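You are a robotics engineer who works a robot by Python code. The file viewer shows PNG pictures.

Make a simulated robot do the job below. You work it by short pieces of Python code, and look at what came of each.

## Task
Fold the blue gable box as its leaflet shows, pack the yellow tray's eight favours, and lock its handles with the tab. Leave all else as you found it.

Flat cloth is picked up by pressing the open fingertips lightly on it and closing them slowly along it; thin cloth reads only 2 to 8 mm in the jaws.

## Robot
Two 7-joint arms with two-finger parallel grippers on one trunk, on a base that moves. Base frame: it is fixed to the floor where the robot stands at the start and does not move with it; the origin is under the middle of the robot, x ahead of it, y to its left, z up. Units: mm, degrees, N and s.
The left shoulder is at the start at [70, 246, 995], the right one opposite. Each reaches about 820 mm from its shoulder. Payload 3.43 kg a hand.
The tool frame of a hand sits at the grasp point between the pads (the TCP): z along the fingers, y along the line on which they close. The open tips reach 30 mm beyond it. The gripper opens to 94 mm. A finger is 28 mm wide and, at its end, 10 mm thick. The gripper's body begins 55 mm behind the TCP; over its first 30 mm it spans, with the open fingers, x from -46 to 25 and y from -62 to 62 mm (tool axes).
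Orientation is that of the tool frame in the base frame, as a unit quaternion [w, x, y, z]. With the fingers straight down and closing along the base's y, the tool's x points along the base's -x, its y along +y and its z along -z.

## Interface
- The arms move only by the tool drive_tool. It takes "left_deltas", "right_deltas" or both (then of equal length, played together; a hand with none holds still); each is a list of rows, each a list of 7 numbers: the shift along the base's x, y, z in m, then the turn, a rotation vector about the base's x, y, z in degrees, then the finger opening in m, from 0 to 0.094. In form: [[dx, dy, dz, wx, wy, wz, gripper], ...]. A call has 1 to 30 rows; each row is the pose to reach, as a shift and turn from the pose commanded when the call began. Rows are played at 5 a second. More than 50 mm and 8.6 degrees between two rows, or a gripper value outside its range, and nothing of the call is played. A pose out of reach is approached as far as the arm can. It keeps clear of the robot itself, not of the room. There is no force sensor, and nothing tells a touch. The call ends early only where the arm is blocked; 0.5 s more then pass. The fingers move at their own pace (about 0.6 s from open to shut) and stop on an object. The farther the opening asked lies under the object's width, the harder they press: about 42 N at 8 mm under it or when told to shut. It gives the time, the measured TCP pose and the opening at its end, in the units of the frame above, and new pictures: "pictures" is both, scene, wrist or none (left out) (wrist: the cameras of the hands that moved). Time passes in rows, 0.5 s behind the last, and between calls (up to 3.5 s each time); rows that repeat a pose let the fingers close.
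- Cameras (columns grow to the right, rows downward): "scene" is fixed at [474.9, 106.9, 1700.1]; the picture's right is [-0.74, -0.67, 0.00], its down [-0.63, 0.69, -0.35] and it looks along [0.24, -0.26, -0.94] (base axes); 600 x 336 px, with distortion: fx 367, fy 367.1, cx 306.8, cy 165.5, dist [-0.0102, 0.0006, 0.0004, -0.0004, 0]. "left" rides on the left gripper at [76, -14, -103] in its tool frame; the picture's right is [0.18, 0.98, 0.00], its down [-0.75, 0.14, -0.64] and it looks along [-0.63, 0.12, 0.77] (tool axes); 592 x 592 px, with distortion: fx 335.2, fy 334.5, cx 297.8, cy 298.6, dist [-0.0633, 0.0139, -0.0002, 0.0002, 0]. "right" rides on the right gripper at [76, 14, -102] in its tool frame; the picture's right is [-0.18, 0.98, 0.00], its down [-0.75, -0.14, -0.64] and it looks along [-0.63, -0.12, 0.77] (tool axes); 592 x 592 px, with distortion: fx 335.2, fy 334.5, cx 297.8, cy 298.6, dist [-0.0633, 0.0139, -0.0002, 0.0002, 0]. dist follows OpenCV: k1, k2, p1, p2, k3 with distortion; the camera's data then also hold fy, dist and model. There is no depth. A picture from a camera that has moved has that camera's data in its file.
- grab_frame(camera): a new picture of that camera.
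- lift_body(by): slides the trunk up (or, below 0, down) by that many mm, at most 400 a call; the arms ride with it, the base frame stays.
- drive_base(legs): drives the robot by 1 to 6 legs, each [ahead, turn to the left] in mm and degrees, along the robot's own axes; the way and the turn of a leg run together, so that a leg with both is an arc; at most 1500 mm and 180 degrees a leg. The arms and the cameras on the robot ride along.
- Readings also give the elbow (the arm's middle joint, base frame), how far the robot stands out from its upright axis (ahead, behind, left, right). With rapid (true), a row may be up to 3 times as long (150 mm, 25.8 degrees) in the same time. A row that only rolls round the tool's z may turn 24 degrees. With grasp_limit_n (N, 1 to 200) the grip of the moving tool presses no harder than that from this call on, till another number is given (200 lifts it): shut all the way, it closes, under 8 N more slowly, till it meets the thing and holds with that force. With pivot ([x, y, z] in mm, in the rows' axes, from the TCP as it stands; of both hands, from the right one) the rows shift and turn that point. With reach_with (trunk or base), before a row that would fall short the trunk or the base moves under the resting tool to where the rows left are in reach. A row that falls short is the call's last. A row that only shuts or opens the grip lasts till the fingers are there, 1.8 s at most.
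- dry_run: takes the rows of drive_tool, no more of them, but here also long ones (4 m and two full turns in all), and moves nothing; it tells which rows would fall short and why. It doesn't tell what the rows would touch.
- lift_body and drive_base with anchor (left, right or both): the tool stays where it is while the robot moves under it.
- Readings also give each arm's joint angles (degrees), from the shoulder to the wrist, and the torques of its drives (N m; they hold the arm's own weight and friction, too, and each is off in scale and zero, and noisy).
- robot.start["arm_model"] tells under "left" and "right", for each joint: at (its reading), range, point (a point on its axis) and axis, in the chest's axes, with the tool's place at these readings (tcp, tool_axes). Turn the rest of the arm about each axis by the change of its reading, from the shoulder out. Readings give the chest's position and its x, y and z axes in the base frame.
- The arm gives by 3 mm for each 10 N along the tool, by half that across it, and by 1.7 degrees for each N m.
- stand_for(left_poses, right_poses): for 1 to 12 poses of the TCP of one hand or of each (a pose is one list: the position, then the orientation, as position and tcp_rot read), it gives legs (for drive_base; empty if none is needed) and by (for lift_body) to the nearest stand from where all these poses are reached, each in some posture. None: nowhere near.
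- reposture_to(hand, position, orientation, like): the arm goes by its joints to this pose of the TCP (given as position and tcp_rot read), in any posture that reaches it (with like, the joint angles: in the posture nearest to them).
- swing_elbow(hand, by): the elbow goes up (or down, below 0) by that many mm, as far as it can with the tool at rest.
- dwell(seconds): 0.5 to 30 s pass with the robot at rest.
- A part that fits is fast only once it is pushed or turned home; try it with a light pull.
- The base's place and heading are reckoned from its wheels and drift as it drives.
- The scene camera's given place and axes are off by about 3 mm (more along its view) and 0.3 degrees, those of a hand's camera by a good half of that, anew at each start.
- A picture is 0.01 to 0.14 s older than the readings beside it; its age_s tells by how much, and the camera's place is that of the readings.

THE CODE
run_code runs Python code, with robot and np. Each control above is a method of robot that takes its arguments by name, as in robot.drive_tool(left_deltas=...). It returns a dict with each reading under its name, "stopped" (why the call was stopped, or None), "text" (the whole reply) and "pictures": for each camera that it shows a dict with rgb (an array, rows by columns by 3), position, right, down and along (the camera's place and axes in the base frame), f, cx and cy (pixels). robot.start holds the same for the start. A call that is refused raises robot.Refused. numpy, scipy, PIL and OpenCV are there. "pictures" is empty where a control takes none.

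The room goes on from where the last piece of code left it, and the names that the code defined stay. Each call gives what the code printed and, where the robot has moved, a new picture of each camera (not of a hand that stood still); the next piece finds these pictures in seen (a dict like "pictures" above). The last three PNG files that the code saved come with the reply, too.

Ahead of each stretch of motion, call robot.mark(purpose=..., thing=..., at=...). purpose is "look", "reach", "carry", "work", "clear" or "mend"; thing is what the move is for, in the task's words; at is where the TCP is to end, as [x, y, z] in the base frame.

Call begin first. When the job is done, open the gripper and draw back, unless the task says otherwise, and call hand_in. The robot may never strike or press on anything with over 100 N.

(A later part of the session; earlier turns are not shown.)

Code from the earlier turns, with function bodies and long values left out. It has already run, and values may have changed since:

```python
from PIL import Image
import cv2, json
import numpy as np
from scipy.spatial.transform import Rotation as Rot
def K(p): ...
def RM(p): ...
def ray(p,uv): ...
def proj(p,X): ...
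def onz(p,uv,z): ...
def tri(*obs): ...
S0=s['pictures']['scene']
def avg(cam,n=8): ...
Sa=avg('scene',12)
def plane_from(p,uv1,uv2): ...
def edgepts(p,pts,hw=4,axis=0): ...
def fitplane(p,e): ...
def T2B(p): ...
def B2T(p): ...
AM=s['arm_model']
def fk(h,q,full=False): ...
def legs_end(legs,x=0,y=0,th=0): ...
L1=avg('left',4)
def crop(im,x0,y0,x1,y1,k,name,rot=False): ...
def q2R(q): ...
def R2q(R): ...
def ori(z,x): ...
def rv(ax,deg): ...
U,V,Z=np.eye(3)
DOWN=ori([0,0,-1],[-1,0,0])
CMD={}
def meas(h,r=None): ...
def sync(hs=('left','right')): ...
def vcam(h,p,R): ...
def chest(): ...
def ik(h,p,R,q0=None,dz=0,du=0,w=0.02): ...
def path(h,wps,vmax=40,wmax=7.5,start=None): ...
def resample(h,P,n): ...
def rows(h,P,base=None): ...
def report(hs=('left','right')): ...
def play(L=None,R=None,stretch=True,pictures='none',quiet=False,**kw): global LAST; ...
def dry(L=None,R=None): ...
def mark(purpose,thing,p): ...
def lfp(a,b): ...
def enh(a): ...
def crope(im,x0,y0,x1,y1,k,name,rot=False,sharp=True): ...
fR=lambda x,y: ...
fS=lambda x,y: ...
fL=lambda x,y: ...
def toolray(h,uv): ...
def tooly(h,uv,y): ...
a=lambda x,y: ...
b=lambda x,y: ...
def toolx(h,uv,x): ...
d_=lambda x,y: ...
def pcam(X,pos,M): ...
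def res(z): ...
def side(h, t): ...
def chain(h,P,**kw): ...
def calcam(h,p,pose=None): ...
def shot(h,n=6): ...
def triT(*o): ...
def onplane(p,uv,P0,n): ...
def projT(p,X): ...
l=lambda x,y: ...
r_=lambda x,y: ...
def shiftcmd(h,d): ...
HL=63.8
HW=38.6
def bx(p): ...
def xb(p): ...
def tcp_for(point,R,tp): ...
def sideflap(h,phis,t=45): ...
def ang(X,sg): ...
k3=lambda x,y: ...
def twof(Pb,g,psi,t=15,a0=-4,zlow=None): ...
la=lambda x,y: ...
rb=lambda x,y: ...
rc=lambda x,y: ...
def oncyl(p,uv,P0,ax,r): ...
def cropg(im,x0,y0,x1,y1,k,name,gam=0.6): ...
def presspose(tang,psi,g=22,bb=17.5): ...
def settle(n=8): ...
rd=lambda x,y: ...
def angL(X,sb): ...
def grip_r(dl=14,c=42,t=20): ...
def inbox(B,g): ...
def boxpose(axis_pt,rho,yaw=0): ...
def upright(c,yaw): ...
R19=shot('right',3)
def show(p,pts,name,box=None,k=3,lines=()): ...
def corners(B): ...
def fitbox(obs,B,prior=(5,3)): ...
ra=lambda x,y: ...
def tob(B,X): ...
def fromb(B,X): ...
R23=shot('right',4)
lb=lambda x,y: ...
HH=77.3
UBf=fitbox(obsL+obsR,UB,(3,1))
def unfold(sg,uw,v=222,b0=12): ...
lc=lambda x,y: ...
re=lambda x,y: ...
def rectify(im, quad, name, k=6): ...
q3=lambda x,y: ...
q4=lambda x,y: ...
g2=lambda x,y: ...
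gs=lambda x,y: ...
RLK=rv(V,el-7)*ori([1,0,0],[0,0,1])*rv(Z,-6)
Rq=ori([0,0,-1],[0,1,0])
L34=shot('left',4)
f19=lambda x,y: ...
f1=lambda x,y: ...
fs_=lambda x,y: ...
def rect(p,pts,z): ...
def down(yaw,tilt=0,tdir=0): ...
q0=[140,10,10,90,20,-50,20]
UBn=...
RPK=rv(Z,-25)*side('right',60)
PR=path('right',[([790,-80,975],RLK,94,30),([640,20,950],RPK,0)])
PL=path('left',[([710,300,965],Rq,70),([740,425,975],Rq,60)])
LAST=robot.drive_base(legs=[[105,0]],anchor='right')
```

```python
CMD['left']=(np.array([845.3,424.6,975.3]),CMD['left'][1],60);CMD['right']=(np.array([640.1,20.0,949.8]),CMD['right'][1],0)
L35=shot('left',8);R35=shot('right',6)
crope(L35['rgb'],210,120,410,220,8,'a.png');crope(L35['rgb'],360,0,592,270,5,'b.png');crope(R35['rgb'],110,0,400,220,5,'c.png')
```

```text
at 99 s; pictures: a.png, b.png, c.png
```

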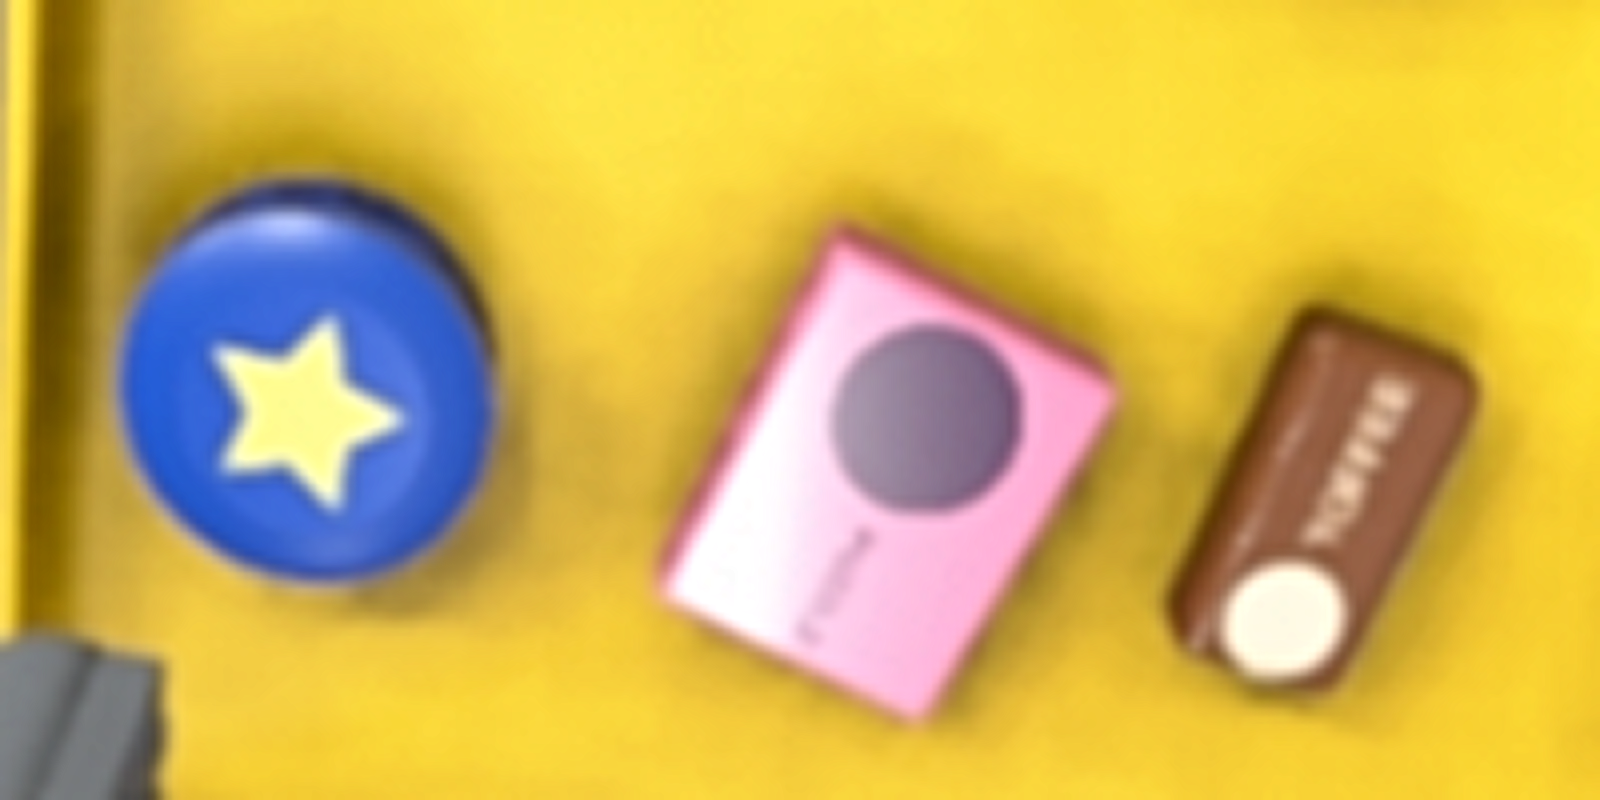

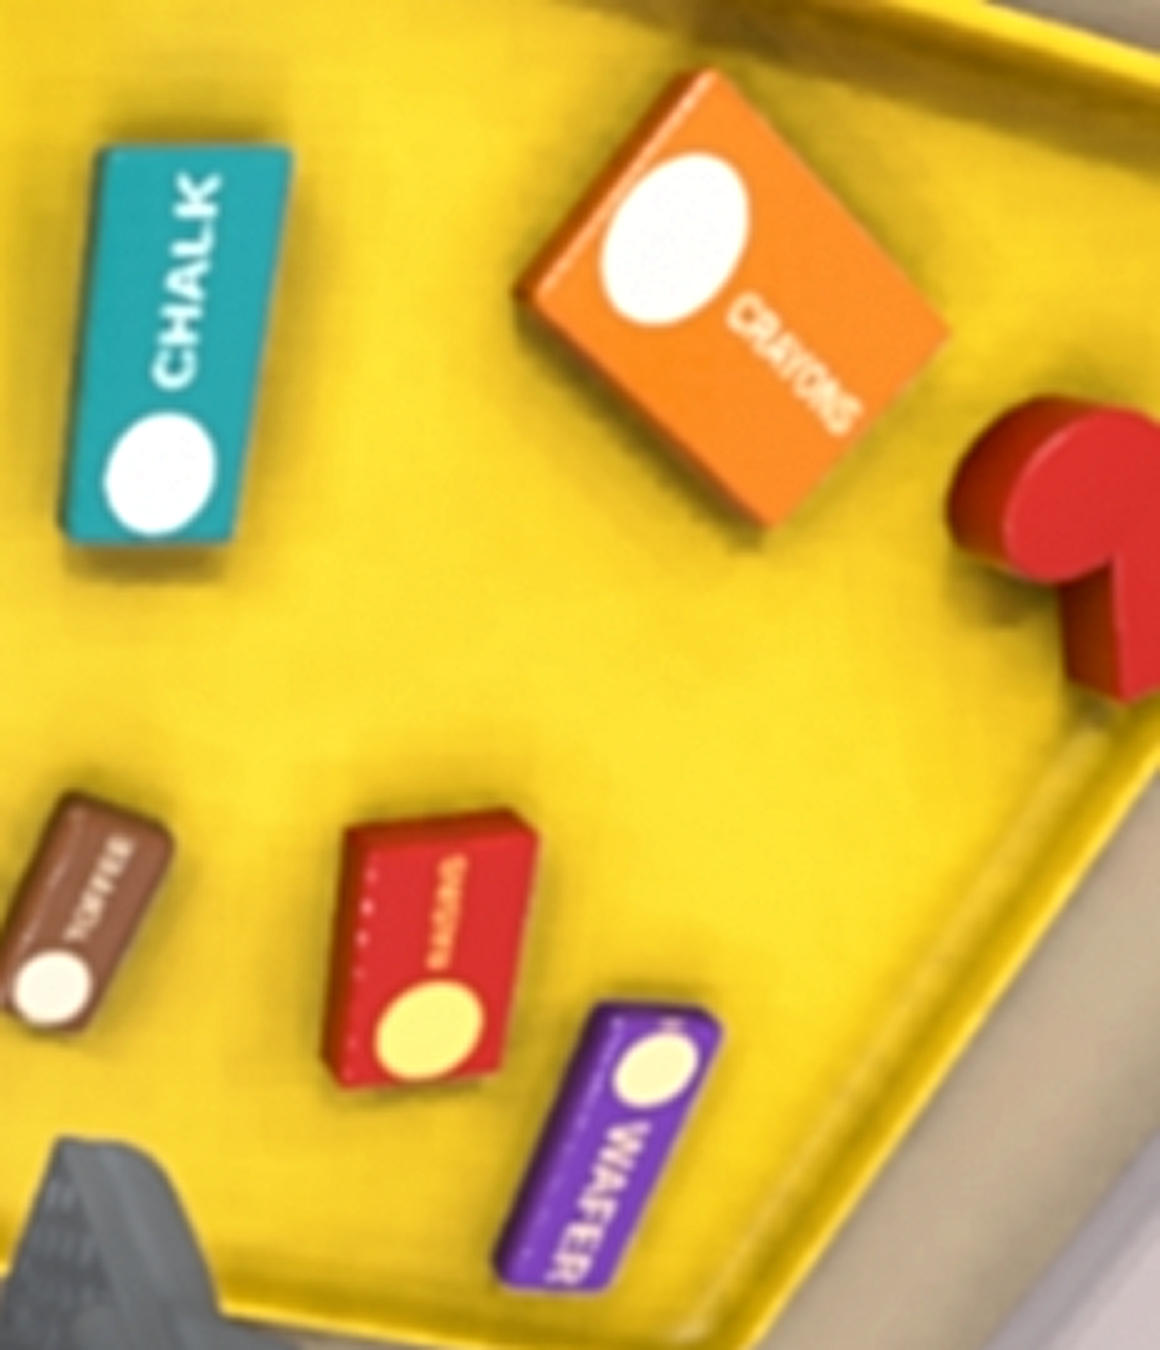

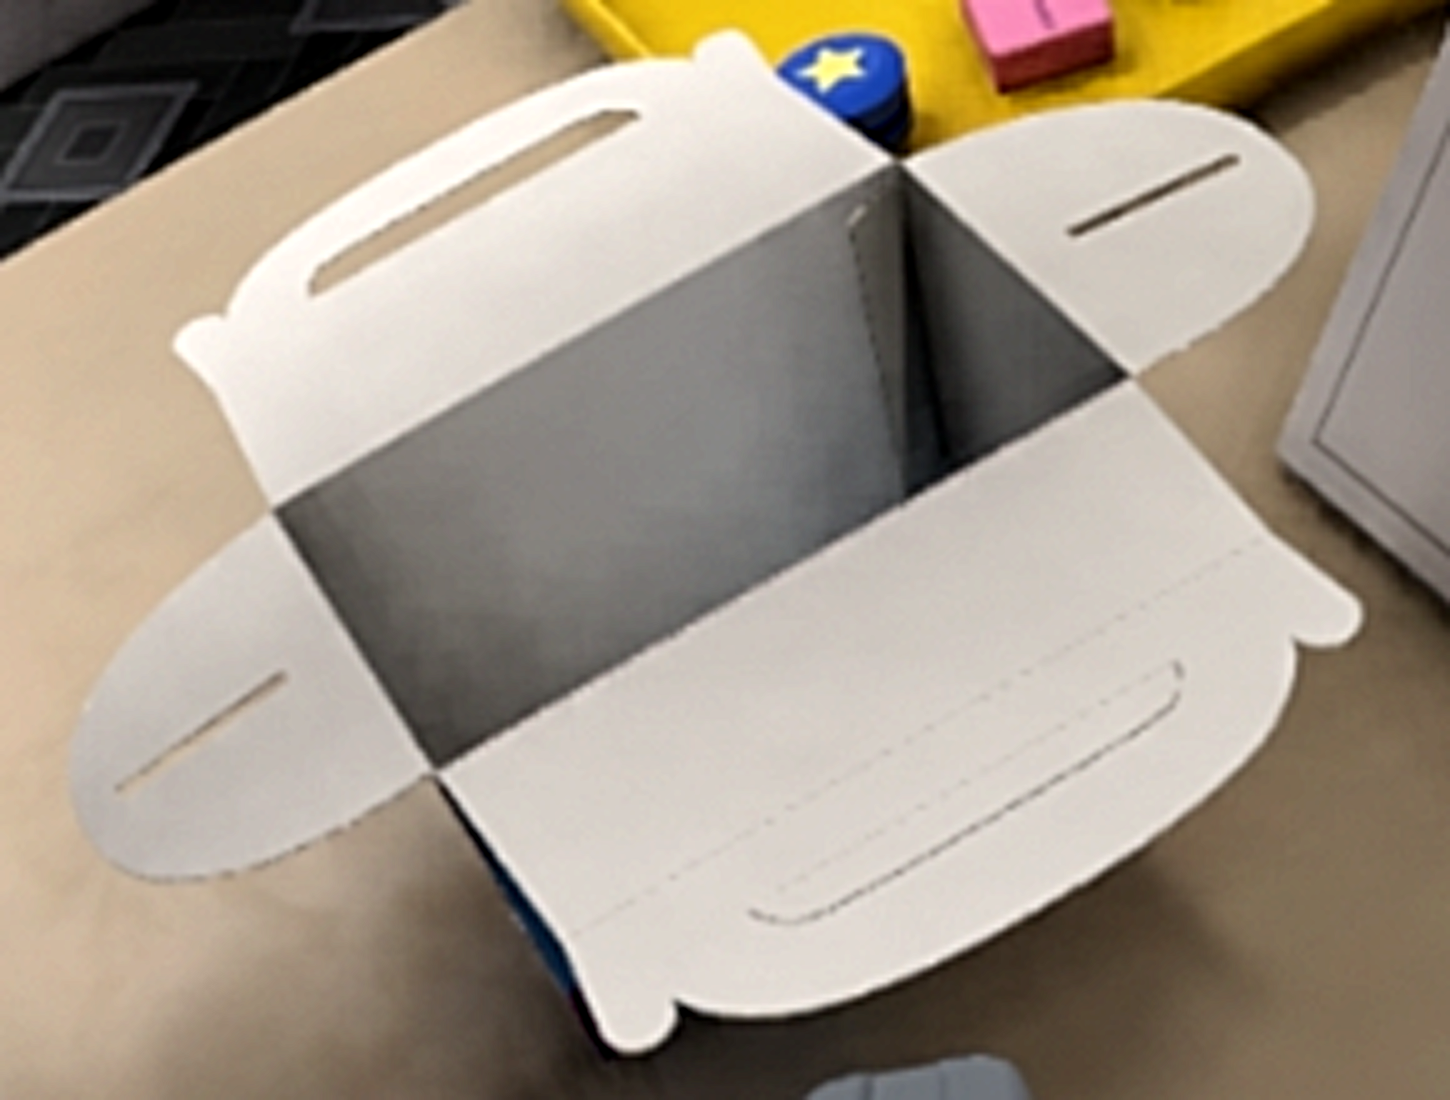

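```python
a35=lambda x,y:(210+x/8-.5,120+y/8-.5);b35=lambda x,y:(360+x/5-.5,y/5-.5);c35=lambda x,y:(110+x/5-.5,y/5-.5)
for n,u1,u2 in (('blue',a35(302,413),(320,645)),('pink',a35(927,419),(637,594)),('brown',a35(1285,620),(891,594)),('teal',b35(160,473),(698,382)),('red',b35(430,1030),(1249,504)),('orange',b35(675,238),(913,243))):
    print(n,triT((L35,u1),(R19,f19(*u2))))
print('blue R35',triT((L35,a35(302,413)),(R35,c35(833,70))))
print('purple',triT((L35,b35(656,1068)),(L1,f1(556,975))),triT((L35,b35(656,1068)),(R23,ra(218,100))))
print('pink',rect(L35,[a35(*u) for u in ((842,240),(1120,392),(922,722),(665,597))],815.5))
print('brown',rect(L35,[a35(*u) for u in ((1305,305),(1492,375),(1335,700),(1170,640))],813))
print('teal',rect(L35,[b35(*u) for u in ((103,146),(294,148),(232,545),(66,545))],817))
print('red',rect(L35,[b35(*u) for u in ((378,848),(540,832),(498,1073),(345,1088))],819.5))
print('orange',rect(L35,[b35(*u) for u in ((714,68),(952,330),(772,530),(536,298))],815))
print('purple',rect(L35,[b35(*u) for u in ((612,1008),(728,1012),(608,1292),(503,1285))],814))
print('blue',[onplane(L35,a35(*u),[0,0,818],Z) for u in ((118,385),(497,405),(310,585),(300,205))])
print('whistle',[onplane(L35,b35(*u),[0,0,820],Z) for u in ((1005,530),(1110,408),(1055,582),(1113,555),(1128,700))])
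print('bottoms',[onplane(R19,f19(*u),[0,v,0],V)[2] for u,v in (((540,740),393),((1200,618),396))])
print('tray rim',[onplane(L35,u,[0,0,816],Z) for u in ((212,190),(218,30),(350,252),(505,275),(580,170),(560,3))])
UB2=fitbox([(R35,[HW,-HL,-HH],c35(272,512)),(R35,[-HW,-HL,-HH],c35(437,773)),(R35,[HW,HL,-HH],c35(900,160)),(R35,[-HW,HL,-HH],c35(1130,374))],upright([697,228.5,800.7],-90),(3,0.7));print(UB2[0])
crope(Sa['rgb'],118,98,148,128,30,'a.png')
```

```text
blue (array([809.2, 406.6, 821.5]), [1.6, 1.6])
pink (array([868.5, 414.7, 816. ]), [1.3, 1.3])
brown (array([908.5, 401.8, 817.2]), [1.5, 1.5])
teal (array([900. , 475.5, 817.5]), [1.6, 1.6])
red (array([971.3, 407.5, 820. ]), [1.2, 1.2])
orange (array([956.2, 514.2, 816.1]), [1.6, 1.6])
blue R35 (array([808.9, 405.7, 818.7]), [1.6, 1.6])
purple (array([1018.7,  406.1,  812.5]), [0.6, 0.6]) (array([1017.7,  406.7,  812.6]), [1.4, 1.4])
pink (array([867.6, 405.8, 815.5]), np.float64(38.7), np.float64(30.3), np.float64(74.0))
brown (array([911.5, 411.4, 813. ]), np.float64(35.5), np.float64(19.8), np.float64(84.0))
teal (array([898.8, 488.2, 817. ]), np.float64(45.1), np.float64(23.5), np.float64(101.5))
red (array([969.4, 417.5, 819.5]), np.float64(40.6), np.float64(25.2), np.float64(107.4))
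orange (array([972.2, 508.2, 815. ]), np.float64(49.8), np.float64(28.7), np.float64(158.4))
purple (array([1018.9,  388.6,  814. ]), np.float64(55.8), np.float64(20.7), np.float64(98.7))
blue [array([792.8, 404.6, 818. ]), array([828.7, 408.8, 818. ]), array([812.7, 387.7, 818. ]), array([808.5, 424. , 818. ])]
whistle [array([1019.7,  492.8,  820. ]), array([1024.3,  508.9,  820. ]), array([1031.3,  488.4,  820. ]), array([1037.2,  493.3,  820. ]), array([1053.1,  476.7,  820. ])]
bottoms [np.float64(804.8795612282343), np.float64(806.6048704043169)]
tray rim [array([783.6, 384.1, 816. ]), array([784.2, 489.6, 816. ]), array([908.6, 346.8, 816. ]), array([1066.4,  349.3,  816. ]), array([1068.8,  455.3,  816. ]), array([985.9, 542.1, 816. ])]
shift [ 0.4 -0.8  0.2] rot [-0.2 -0.3  0.3] res [ 0.4 -0.5 -0.2  0.1 -0.6 -0.1  0.3  0.4]
[697.4 227.7 800.9]
at 99 s; pictures: a.png
```

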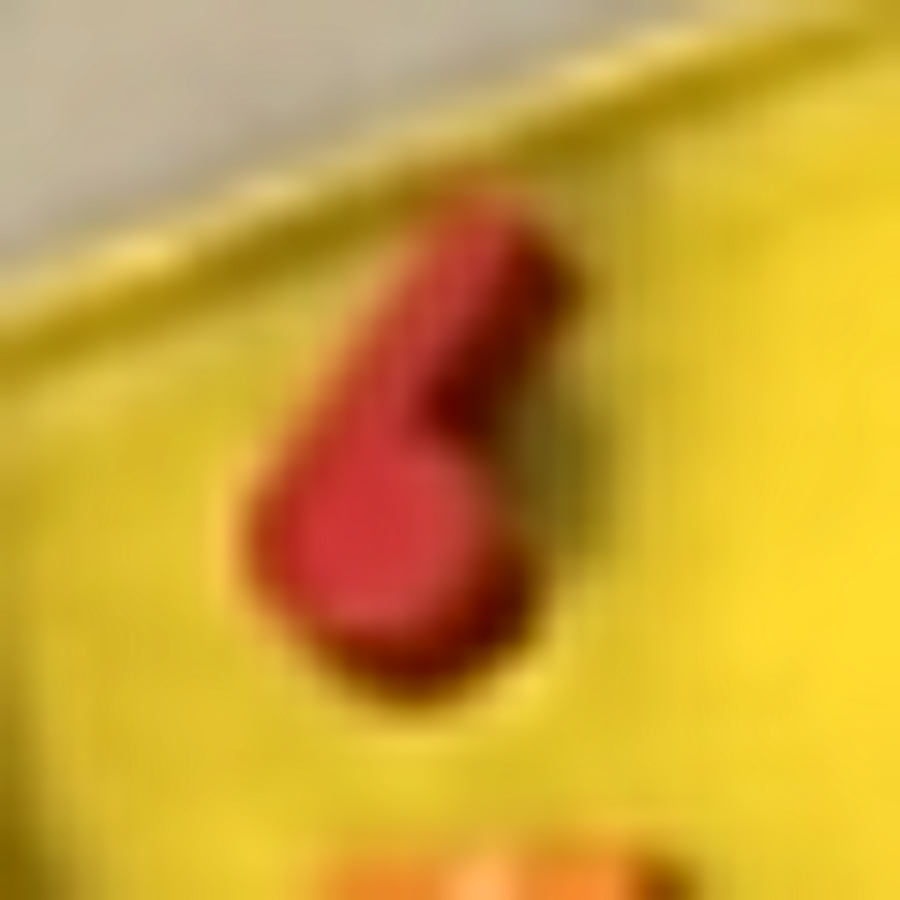

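```python
import inspect
pL=shot('left');pR=shot('right');pS=avg('scene',4)
Image.fromarray(cv2.resize(enh(pL['rgb']),None,fx=2,fy=2,interpolation=cv2.INTER_CUBIC)).save('L.png')
Image.fromarray(cv2.resize(enh(pR['rgb']),None,fx=2,fy=2,interpolation=cv2.INTER_CUBIC)).save('R.png')
Image.fromarray(cv2.resize(pS['rgb'],None,fx=2,fy=2,interpolation=cv2.INTER_CUBIC)).save('S.png')
print(LAST['text'])
```

```text
time_s: 99.3
left_position: [942.6, 81.6, 975.5]
left_tcp_rot: [0.0, 0.829, 0.56, -0.002]
left_width: 59.9
left_joint angles: [133.4, 20.2, 29.4, 100.3, -29.7, -60.1, -33.0]
left_joint torques: [15.99, -0.6, 5.05, -3.7, -0.24, -0.01, 0.06]
left_elbow: [801.2, 318.0, 1357.8]
right_position: [602.3, -218.3, 949.6]
right_tcp_rot: [-0.185, 0.804, 0.319, 0.466]
right_width: 0.1
right_joint angles: [25.7, 115.7, 109.7, 143.1, 12.3, -27.2, 55.9]
right_joint torques: [3.3, 13.13, 4.99, 2.31, 0.24, -0.4, 0.08]
right_elbow: [251.2, -378.8, 1282.6]
trunk travel left (down, up): [-767.0, 73.0]
robot x, y, heading: [410.8, 110.6, -22.0]
stands out: [568.0, 272.0, 405.0, 590.0]
chest position: [409.2, 115.7, 1186.5]
chest axes: [[0.9288, -0.3707, 0.0004], [0.3707, 0.9288, 0.0001], [-0.0004, 0.0001, 1.0]]
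at 99 s; pictures: L.png, R.png, S.png
```

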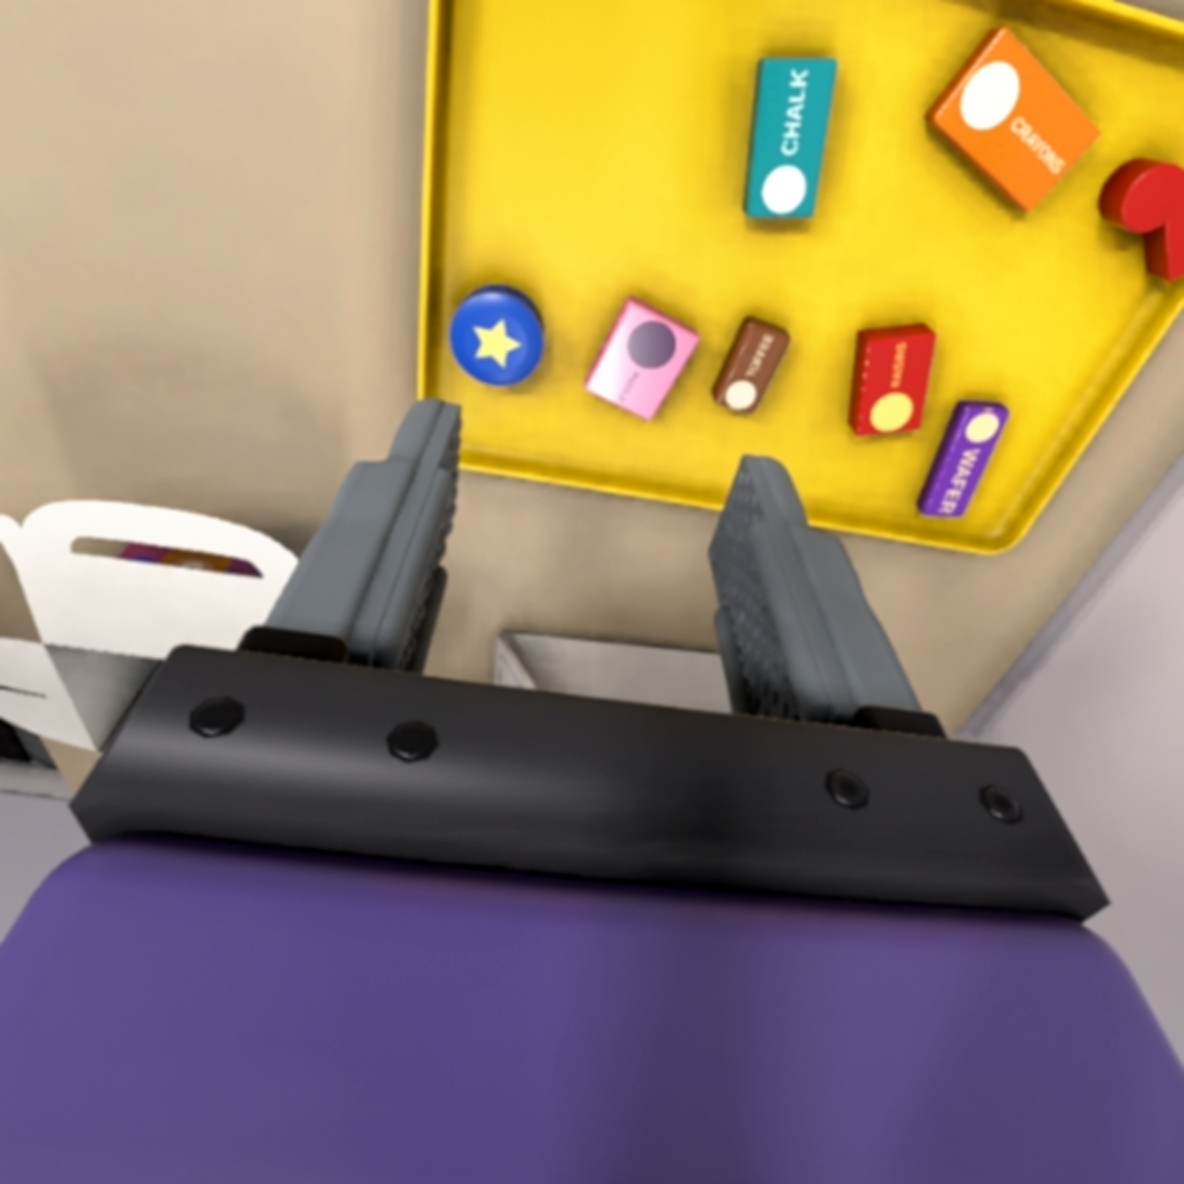

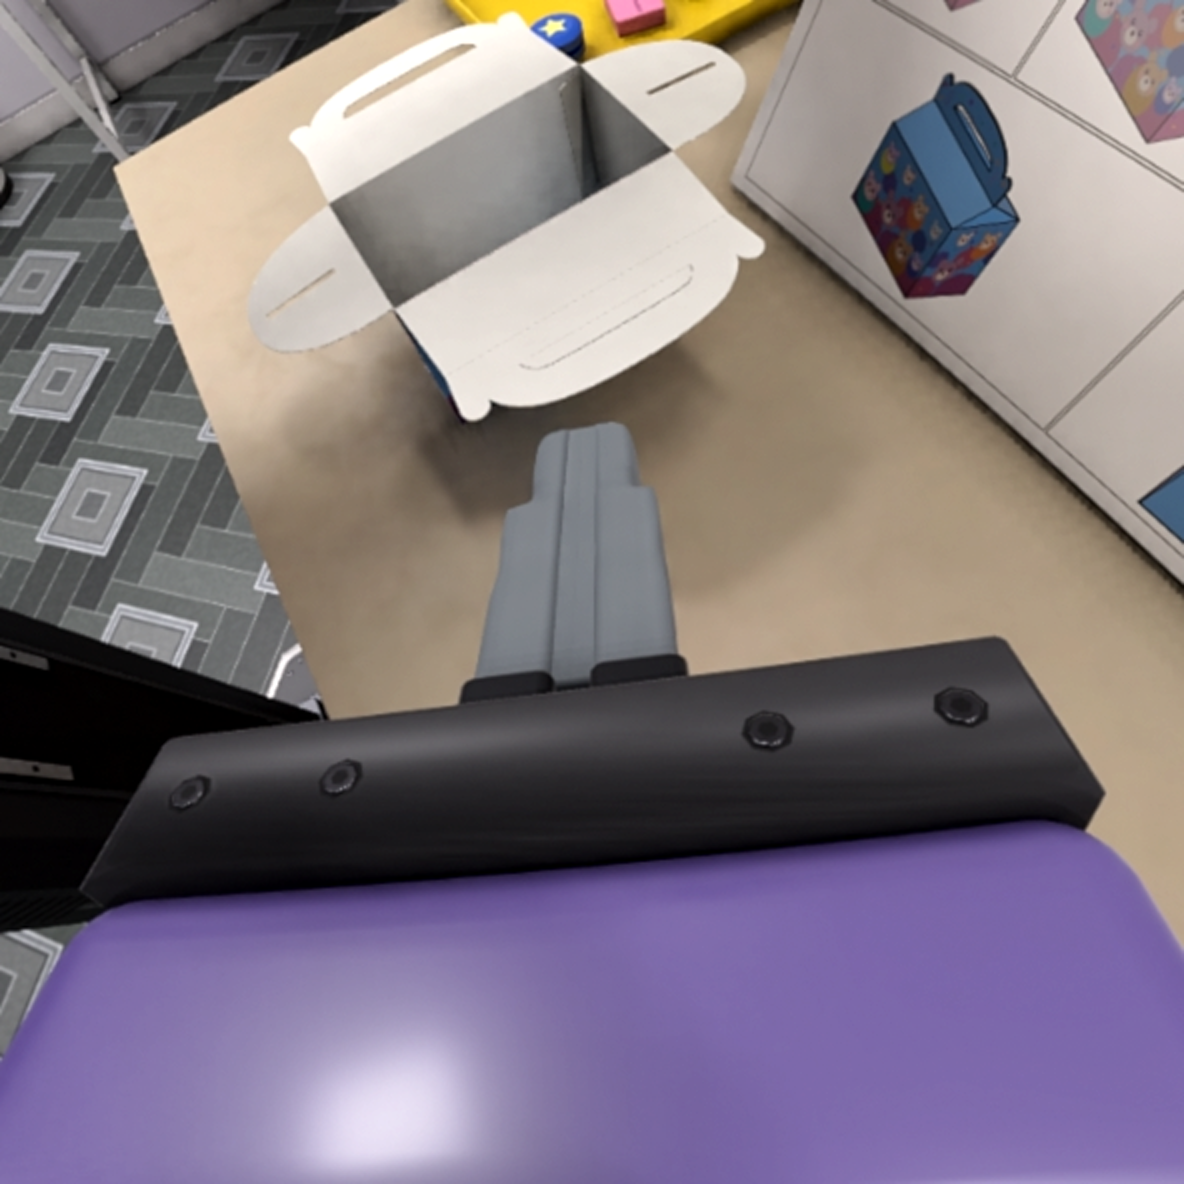

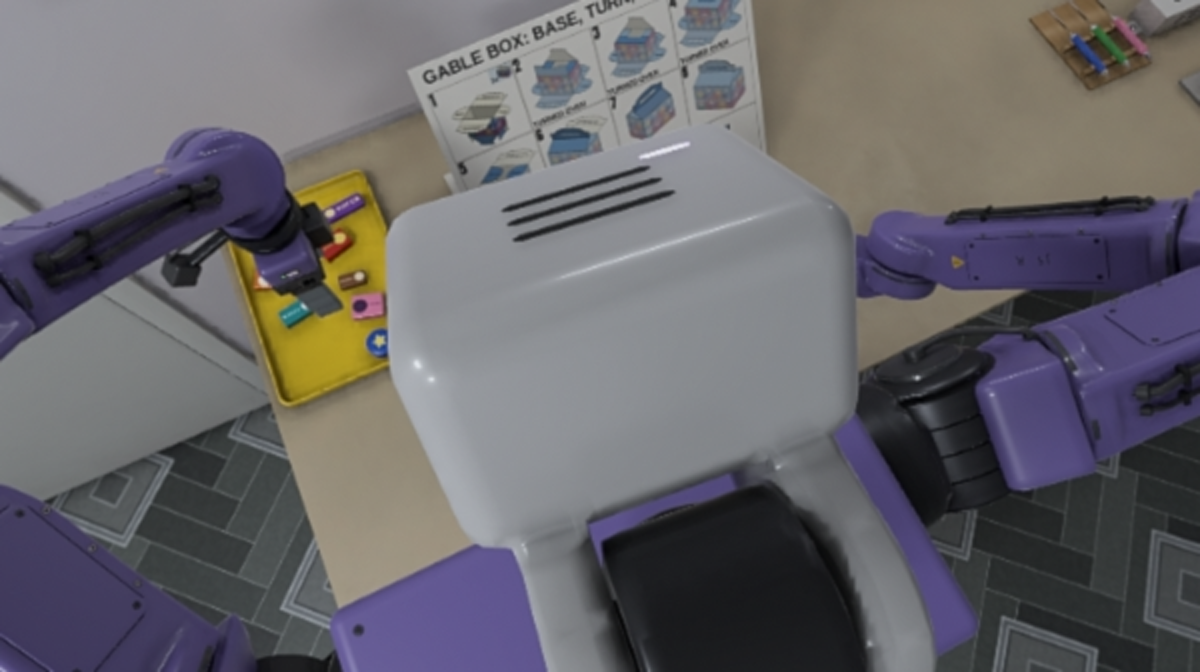

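```python
for h in ['left']:
    print({k:np.round(v,1).tolist() if not isinstance(v,(str,dict)) else v for k,v in AM[h].items()})
print(chest())
def reach(h,tip,R,dz=0):
    p=tcp_for(tip,R,[0,0,30]);q,e=ik(h,p,R,dz=dz,w=0.002);return round(e,1),np.round(q).astype(int).tolist()
for dz in (0,-60,-120):
    for t in (0,4,8,12):
        print(dz,t,'wafer',reach('left',(1018.5,388.8,806),down(-81.3,t,8.7),dz),'whistle',reach('left',(1034,496,808),down(-40,t,0),dz))
```

```text
Traceback (most recent call last):
  File "code81", line 3, in <module>
    print({k:np.round(v,1).tolist() if not isinstance(v,(str,dict)) else v for k,v in AM[h].items()})
             ~~~~~~~~^^^^^
numpy._core._exceptions._UFuncOutputCastingError: Cannot cast ufunc 'multiply' output from dtype('float64') to dtype('bool') with casting rule 'same_kind'
at 99 s; pictures: none, as the robot has not moved
```

```python
print(AM['left'])
print(chest())
def reach(h,tip,R,dz=0):
    p=tcp_for(tip,R,[0,0,30]);q,e=ik(h,p,R,dz=dz,w=0.002);return round(e,1),np.round(q).astype(int).tolist()
for dz in (0,-60,-120):
    for t in (0,4,8,12):
        print(dz,t,'wafer',reach('left',(1018.5,388.8,806),down(-81.3,t,8.7),dz),'whistle',reach('left',(1034,496,808),down(-40,t,0),dz))
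```

```text
{'at': [161.41, 2.83, 1.52, 83.09, 24.81, -93.66, 29.28], 'range': [[-66.0, 170.0], [-23.0, 147.0], [-147.0, 147.0], [2.0, 144.0], [-164.0, 164.0], [-164.0, 164.0], [-172.0, 172.0]], 'point': [[69.9, 177.1, 0.1], [69.9, 246.3, 0.1], [97.5, 250.6, 82.3], [190.1, 259.8, 264.8], [301.0, 259.2, 272.3], [523.7, 254.5, 226.5], [523.8, 254.6, 171.5]], 'axis': [[0.0, -1.0, 0.0], [-0.9479, 0.0, 0.3186], [-0.3182, -0.0494, -0.9467], [0.0094, 0.9984, -0.0552], [-0.9794, 0.0203, 0.2011], [-0.4239, -0.7556, 0.4994], [-0.0012, -0.0004, 1.0]], 'slides': [False, False, False, False, False, False, False], 'tcp': [523.9, 254.6, 36.5], 'tool_axes': [[-1.0, -0.0002, -0.0012], [-0.0002, 1.0, 0.0004], [0.0012, 0.0004, -1.0]]}
(array([ 409.2,  115.7, 1186.5]), array([[ 0.9, -0.4,  0. ],
       [ 0.4,  0.9,  0. ],
       [-0. ,  0. ,  1. ]]))
0 0 wafer (10.6, [80, -7, 32, 11, -12, -81, -44]) whistle (13.4, [80, 2, 31, 11, -10, -80, -13])
0 4 wafer (1.2, [80, -7, 37, 11, -20, -80, -43]) whistle (3.3, [80, 2, 34, 11, -13, -78, -14])
0 8 wafer (0.0, [89, -2, 33, 33, -25, -65, -40]) whistle (0.0, [89, 8, 31, 31, -19, -64, -12])
0 12 wafer (0.0, [94, 0, 30, 43, -31, -56, -37]) whistle (0.0, [94, 10, 27, 42, -22, -53, -12])
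-60 0 wafer (2.2, [85, -7, 39, 11, -13, -91, -40]) whistle (5.0, [86, 2, 34, 11, -8, -90, -10])
-60 4 wafer (0.0, [95, -1, 36, 32, -19, -77, -38]) whistle (0.0, [94, 8, 33, 29, -14, -78, -9])
-60 8 wafer (0.0, [100, 0, 32, 43, -22, -66, -37]) whistle (0.0, [100, 10, 29, 42, -18, -66, -10])
-60 12 wafer (0.0, [103, 2, 31, 51, -29, -59, -34]) whistle (0.0, [104, 12, 26, 50, -21, -56, -10])
-120 0 wafer (0.0, [96, -3, 40, 23, -13, -93, -36]) whistle (0.6, [91, 2, 31, 11, -1, -98, -6])
-120 4 wafer (0.0, [104, 0, 33, 38, -14, -80, -37]) whistle (0.0, [102, 9, 31, 36, -12, -81, -6])
-120 8 wafer (0.0, [108, 2, 32, 48, -19, -71, -36]) whistle (0.0, [108, 11, 28, 46, -15, -70, -7])
-120 12 wafer (0.0, [111, 2, 30, 55, -23, -63, -34]) whistle (0.0, [112, 13, 26, 54, -19, -61, -8])
at 99 s; pictures: none, as the robot has not moved
```

```python
print('wall foot',onplane(pL,(535,289),[0,0,800],Z),onplane(pL,(490,357),[0,0,800],Z))
def rounded(pts,rad,ds=1.0):
    """polyline with quadratic-Bezier corners; rad[i]=(back,forward) lengths at inner corner i"""
    pts=[np.array(p,float) for p in pts];out=[pts[0]]
    def line(a,b):
        n=max(1,int(np.linalg.norm(b-a)/ds));return [a+(b-a)*i/n for i in range(1,n+1)]
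    for i in range(1,len(pts)-1):
        a,b,c=pts[i-1],pts[i],pts[i+1];r0,r1=rad[i-1]
        A=b+(a-b)/np.linalg.norm(a-b)*r0;C=b+(c-b)/np.linalg.norm(c-b)*r1
        if np.linalg.norm(A-out[-1])>1e-6: out+=line(out[-1],A)
        n=int((r0+r1)/ds)
        out+=[(1-t)**2*A+2*t*(1-t)*b+t*t*C for t in np.arange(1,n+1)/n]
    if np.linalg.norm(pts[-1]-out[-1])>1e-6: out+=line(out[-1],pts[-1])
    return np.array(out)
def flow(h,pts,rad,R1=None,g1=None,rspan=(0,1),gspan=(0,1),vmax=44,acc=16,v0=6,v1=4,start=None,wmax=7.8):
    """smooth rows along a rounded polyline from the commanded pose; spans are in mm from the start (>1), mm from the end (<0) or shares"""
    p0,R0_,g0=start or CMD[h];C=rounded([p0]+list(pts),rad);R1=R0_ if R1 is None else R1;g1=g0 if g1 is None else g1
    d=np.linalg.norm(np.diff(C,axis=0),axis=1);s=np.r_[0,np.cumsum(d)];Ls=s[-1]
    def sp(a):
        a=[x*Ls if 0<=x<=1 else (x if x>1 else Ls+x) for x in a];return np.clip((s-a[0])/(a[1]-a[0]),0,1)
    fr=sp(rspan);fr=0.5*fr+0.5*(3*fr**2-2*fr**3);fg=sp(gspan);dR=(R1*R0_.inv()).as_rotvec();ang=np.degrees(np.linalg.norm(dR))
    T=np.diff(C,axis=0)/d[:,None];kap=np.r_[0,np.linalg.norm(np.diff(T,axis=0),axis=1)/d[1:],0]
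    v=np.minimum(vmax,np.sqrt(acc/np.maximum(kap,1e-6)));v=np.minimum(v,wmax/np.maximum(np.gradient(fr,s)*ang,1e-6));v[0]=min(v[0],v0);v[-1]=min(v[-1],v1)
    for i in range(1,len(v)): v[i]=min(v[i],np.sqrt(v[i-1]**2+2*acc*d[i-1]))
    for i in range(len(v)-2,-1,-1): v[i]=min(v[i],np.sqrt(v[i+1]**2+2*acc*0.7*d[i]))
    t=np.r_[0,np.cumsum(d/((v[1:]+v[:-1])/2))];n=int(np.ceil(t[-1]));tt=np.arange(1,n+1)/n*t[-1]
    I=lambda y:np.interp(tt,t,y)
    P=np.c_[I(C[:,0]),I(C[:,1]),I(C[:,2])]
    return [(P[i],Rot.from_rotvec(dR*a)*R0_,g0+(g1-g0)*b) for i,(a,b) in enumerate(zip(I(fr),I(fg)))]
Rw=down(-81.3,7,8.7)
gw=tcp_for((1018.5,388.8,807),Rw,[0,0,30]);pw=gw-Rw.apply([0,0,40])
P=flow('left',[pw+[-60,10,45],pw],[(50,50)],Rw,40)
for p,R,g in P: print(p.round(1),round(g))
dry(L=P+[(gw,Rw,32)])
print(chain('left',P+[(gw,Rw,32)]))
```

```text
wall foot [1125.2  329.1  800. ] [1137.9  216.1  800. ]
[855.4 422.  970.1] 59
[876.4 416.5 959.3] 56
[907.9 408.4 943.2] 53
[941.2 400.4 924.5] 49
[969.8 394.5 906.1] 45
[990.4 390.8 891.2] 43
[1003.7  388.6  881.2] 41
[1010.1  387.5  876.5] 40
left 9 every row is in reach
(array([ 88.1,  -2.3,  34. ,  30.1, -24.2, -67.7, -40.2]), 0.011146914347115577)
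at 99 s; pictures: scene
```

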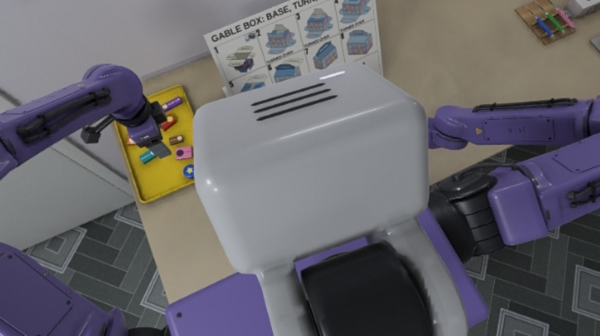

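```python
mark('reach','wafer favour',gw)
P=flow('left',[pw+[-15,0,55],pw],[(110,40)],Rw,36)
play(L=P)
pW=shot('left')
Image.fromarray(cv2.resize(enh(pW['rgb']),None,fx=2,fy=2,interpolation=cv2.INTER_CUBIC)).save('L.png')
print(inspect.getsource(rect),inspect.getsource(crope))
```

```text
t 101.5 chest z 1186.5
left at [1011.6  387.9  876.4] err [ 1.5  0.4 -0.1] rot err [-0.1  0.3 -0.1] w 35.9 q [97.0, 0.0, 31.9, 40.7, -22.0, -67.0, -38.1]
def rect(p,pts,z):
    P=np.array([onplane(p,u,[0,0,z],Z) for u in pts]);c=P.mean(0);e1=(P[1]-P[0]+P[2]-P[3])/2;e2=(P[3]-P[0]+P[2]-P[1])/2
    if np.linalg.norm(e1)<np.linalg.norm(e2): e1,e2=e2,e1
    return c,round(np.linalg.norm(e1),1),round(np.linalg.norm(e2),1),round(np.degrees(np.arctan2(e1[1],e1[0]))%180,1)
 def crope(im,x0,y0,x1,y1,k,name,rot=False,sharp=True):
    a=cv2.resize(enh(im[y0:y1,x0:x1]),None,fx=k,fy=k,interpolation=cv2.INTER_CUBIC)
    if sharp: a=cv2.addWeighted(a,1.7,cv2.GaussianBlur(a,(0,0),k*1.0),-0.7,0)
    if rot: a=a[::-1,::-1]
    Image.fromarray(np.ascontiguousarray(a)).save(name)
at 102 s; pictures: scene, left, L.png
```

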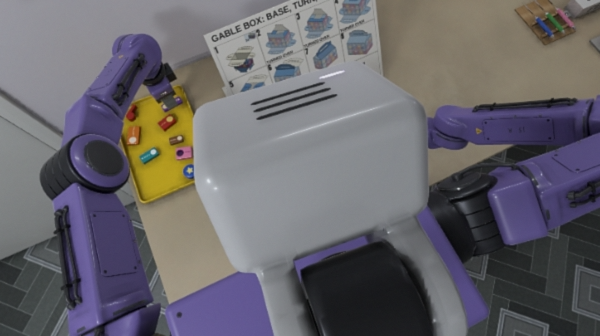

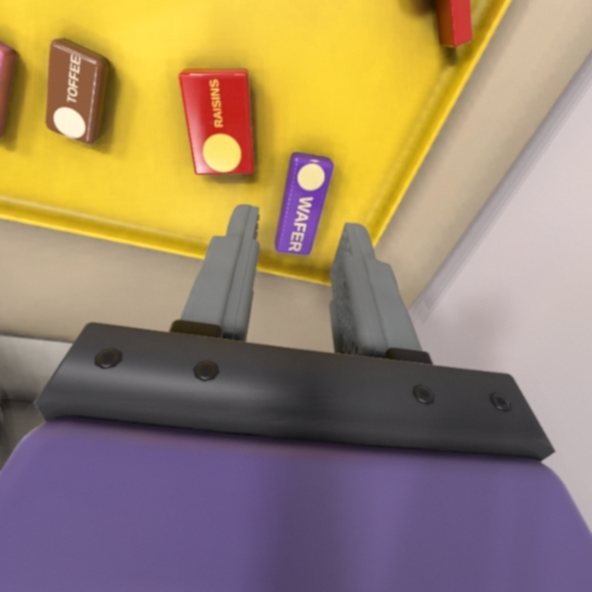

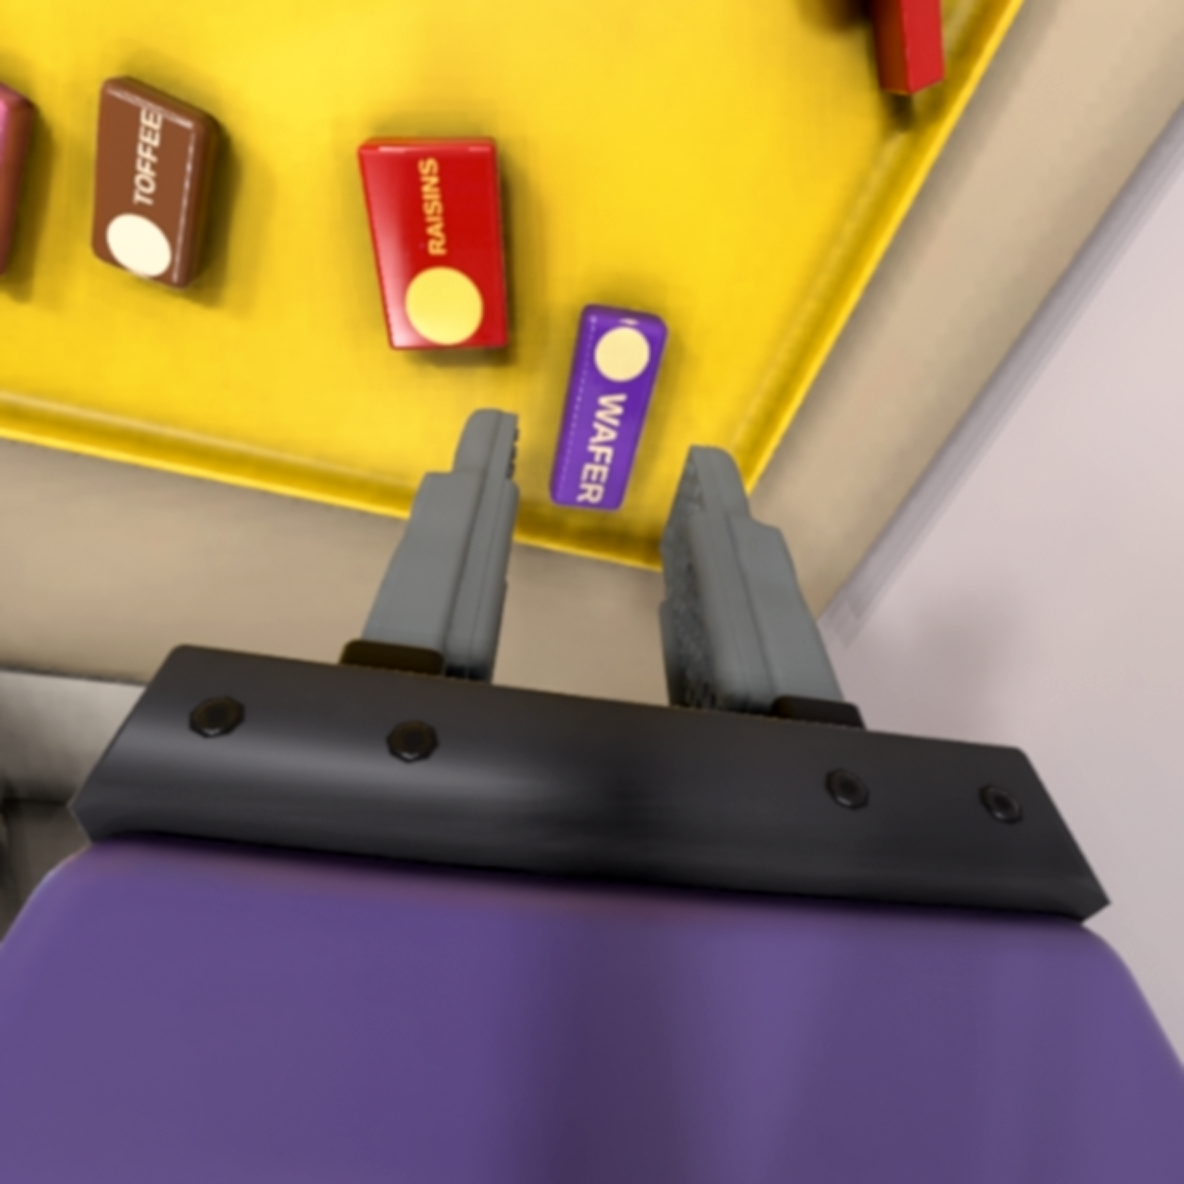

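```python
def blob(p,uv,tol=38):
    im=p['rgb'].astype(np.uint8).copy();x,y=int(uv[0]),int(uv[1]);c=im[y-1:y+2,x-1:x+2].reshape(-1,3).mean(0)
    m=(np.linalg.norm(im.astype(float)-c,axis=2)<tol).astype(np.uint8);n,lab=cv2.connectedComponents(m,connectivity=4)
    ys,xs=np.nonzero(lab==lab[y,x]);return np.array([xs.mean(),ys.mean()]),len(xs)
for nm,a,b in [('wafer',(491,214),(311,177)),('raisins',(445,206),(222,153)),('toffee',(370,197),(70,122))]:
    ua,na=blob(pL,a,70);ub,nb=blob(pW,b,70);print(nm,na,nb,triT((pL,ua),(pW,ub)))
crope(pW['rgb'],160,50,360,270,5,'a.png')
```

```text
wafer 161 531 (array([1020.7,  405.4,  810.2]), [0.9, 0.9])
raisins 281 1117 (array([976. , 405.4, 813.5]), [0.8, 0.8])
toffee 150 676 (array([911.5, 399.7, 811.2]), [0.9, 0.9])
at 102 s; pictures: a.png
```

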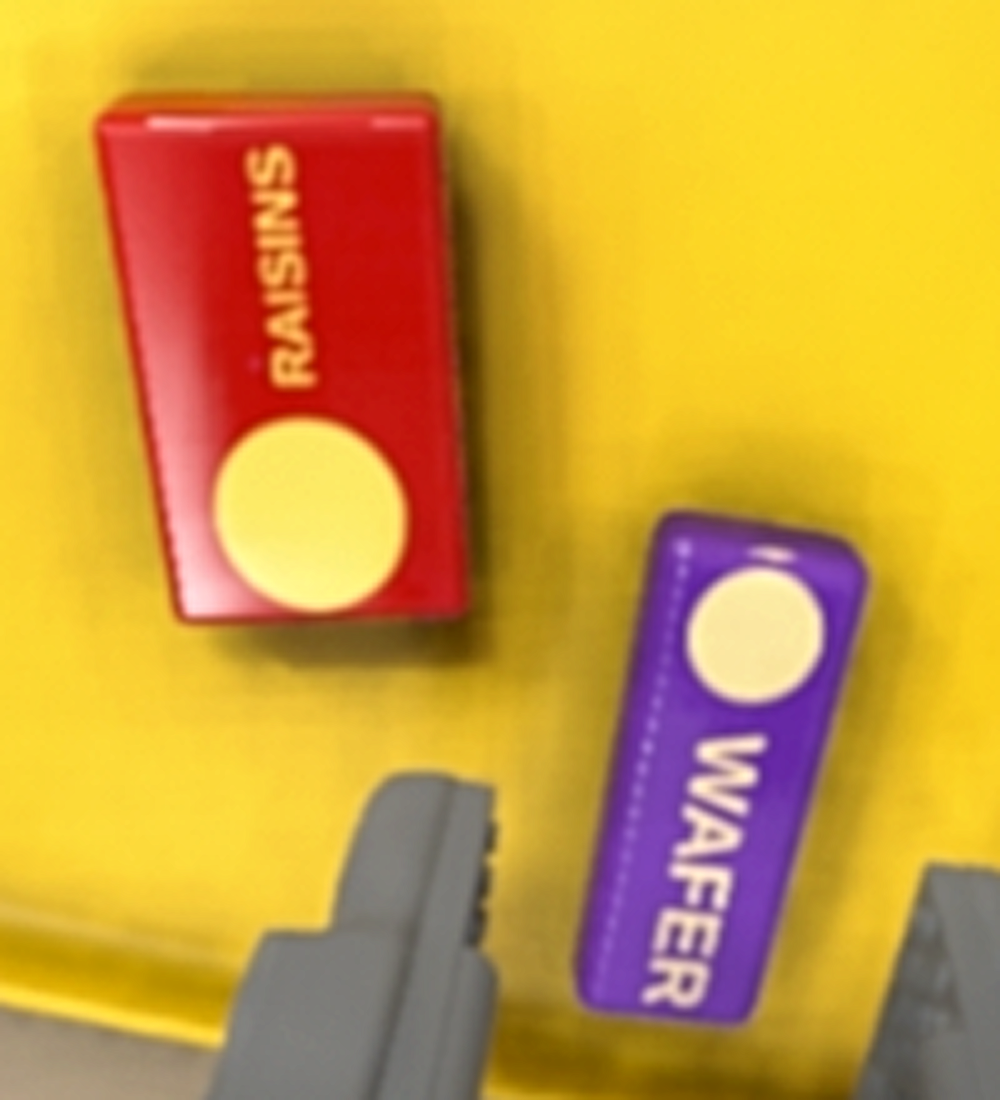

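```python
G=dict(globals())
for k,v in G.items():
    if isinstance(v,dict) and 'rgb' in v and 'position' in v:
        try:
            uv=projT(v,[930,420,815])[0];o=B2T(v['position']);al=B2T(v['along'])
            if 0<uv[0]<v['rgb'].shape[1] and 0<uv[1]<v['rgb'].shape[0] and (np.array([930,420,815])-o)@al>0: print(k,o.round(),uv.round(),v['rgb'].shape)
        except Exception as e: print(k,e)
crope(pL['rgb'],340,140,520,275,7,'a.png')
crope(pR['rgb'],215,0,415,50,6,'b.png')
```

```text
S0 [ 402.  275. 1700.] [171. 137.] (336, 600, 3)
L0 [ 327.  389. 1134.] [131. 409.] (592, 592, 3)
R0 [ 283.    0. 1137.] [431. 457.] (592, 592, 3)
Sa [ 402.  275. 1700.] [171. 137.] (336, 600, 3)
R1 [ 494.  156. 1137.] [524. 354.] (592, 592, 3)
L1 [ 680.  499. 1135.] [193. 275.] (592, 592, 3)
S1 [ 402.  275. 1700.] [171. 137.] (336, 600, 3)
S3 [ 402.  275. 1700.] [171. 137.] (336, 600, 3)
pL [ 832.  500. 1076.] [401. 178.] (592, 592, 3)
R19 [ 670.   21. 1090.] [519. 105.] (592, 592, 3)
R20 [ 670.   21. 1091.] [520. 104.] (592, 592, 3)
R21 [ 670.  117. 1089.] [555. 150.] (592, 592, 3)
R22 [ 670.  117. 1088.] [556. 150.] (592, 592, 3)
R23 [553. 214. 947.] [101.  69.] (592, 592, 3)
R24 [553. 214. 947.] [101.  69.] (592, 592, 3)
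R25 [553. 214. 947.] [101.  69.] (592, 592, 3)
R26 [553. 214. 947.] [101.  69.] (592, 592, 3)
R27 [553. 214. 947.] [101.  69.] (592, 592, 3)
R28 [554. 215. 961.] [109.  81.] (592, 592, 3)
R30 [552. 214. 960.] [109.  81.] (592, 592, 3)
R31 [553. 213. 948.] [101.  71.] (592, 592, 3)
R32 [554. 214. 961.] [108.  82.] (592, 592, 3)
L35 [ 832.  500. 1076.] [401. 178.] (592, 592, 3)
pS [ 402.  275. 1700.] [171. 137.] (336, 600, 3)
pW [975. 458. 974.] [113.  88.] (592, 592, 3)
at 102 s; pictures: a.png, b.png
```

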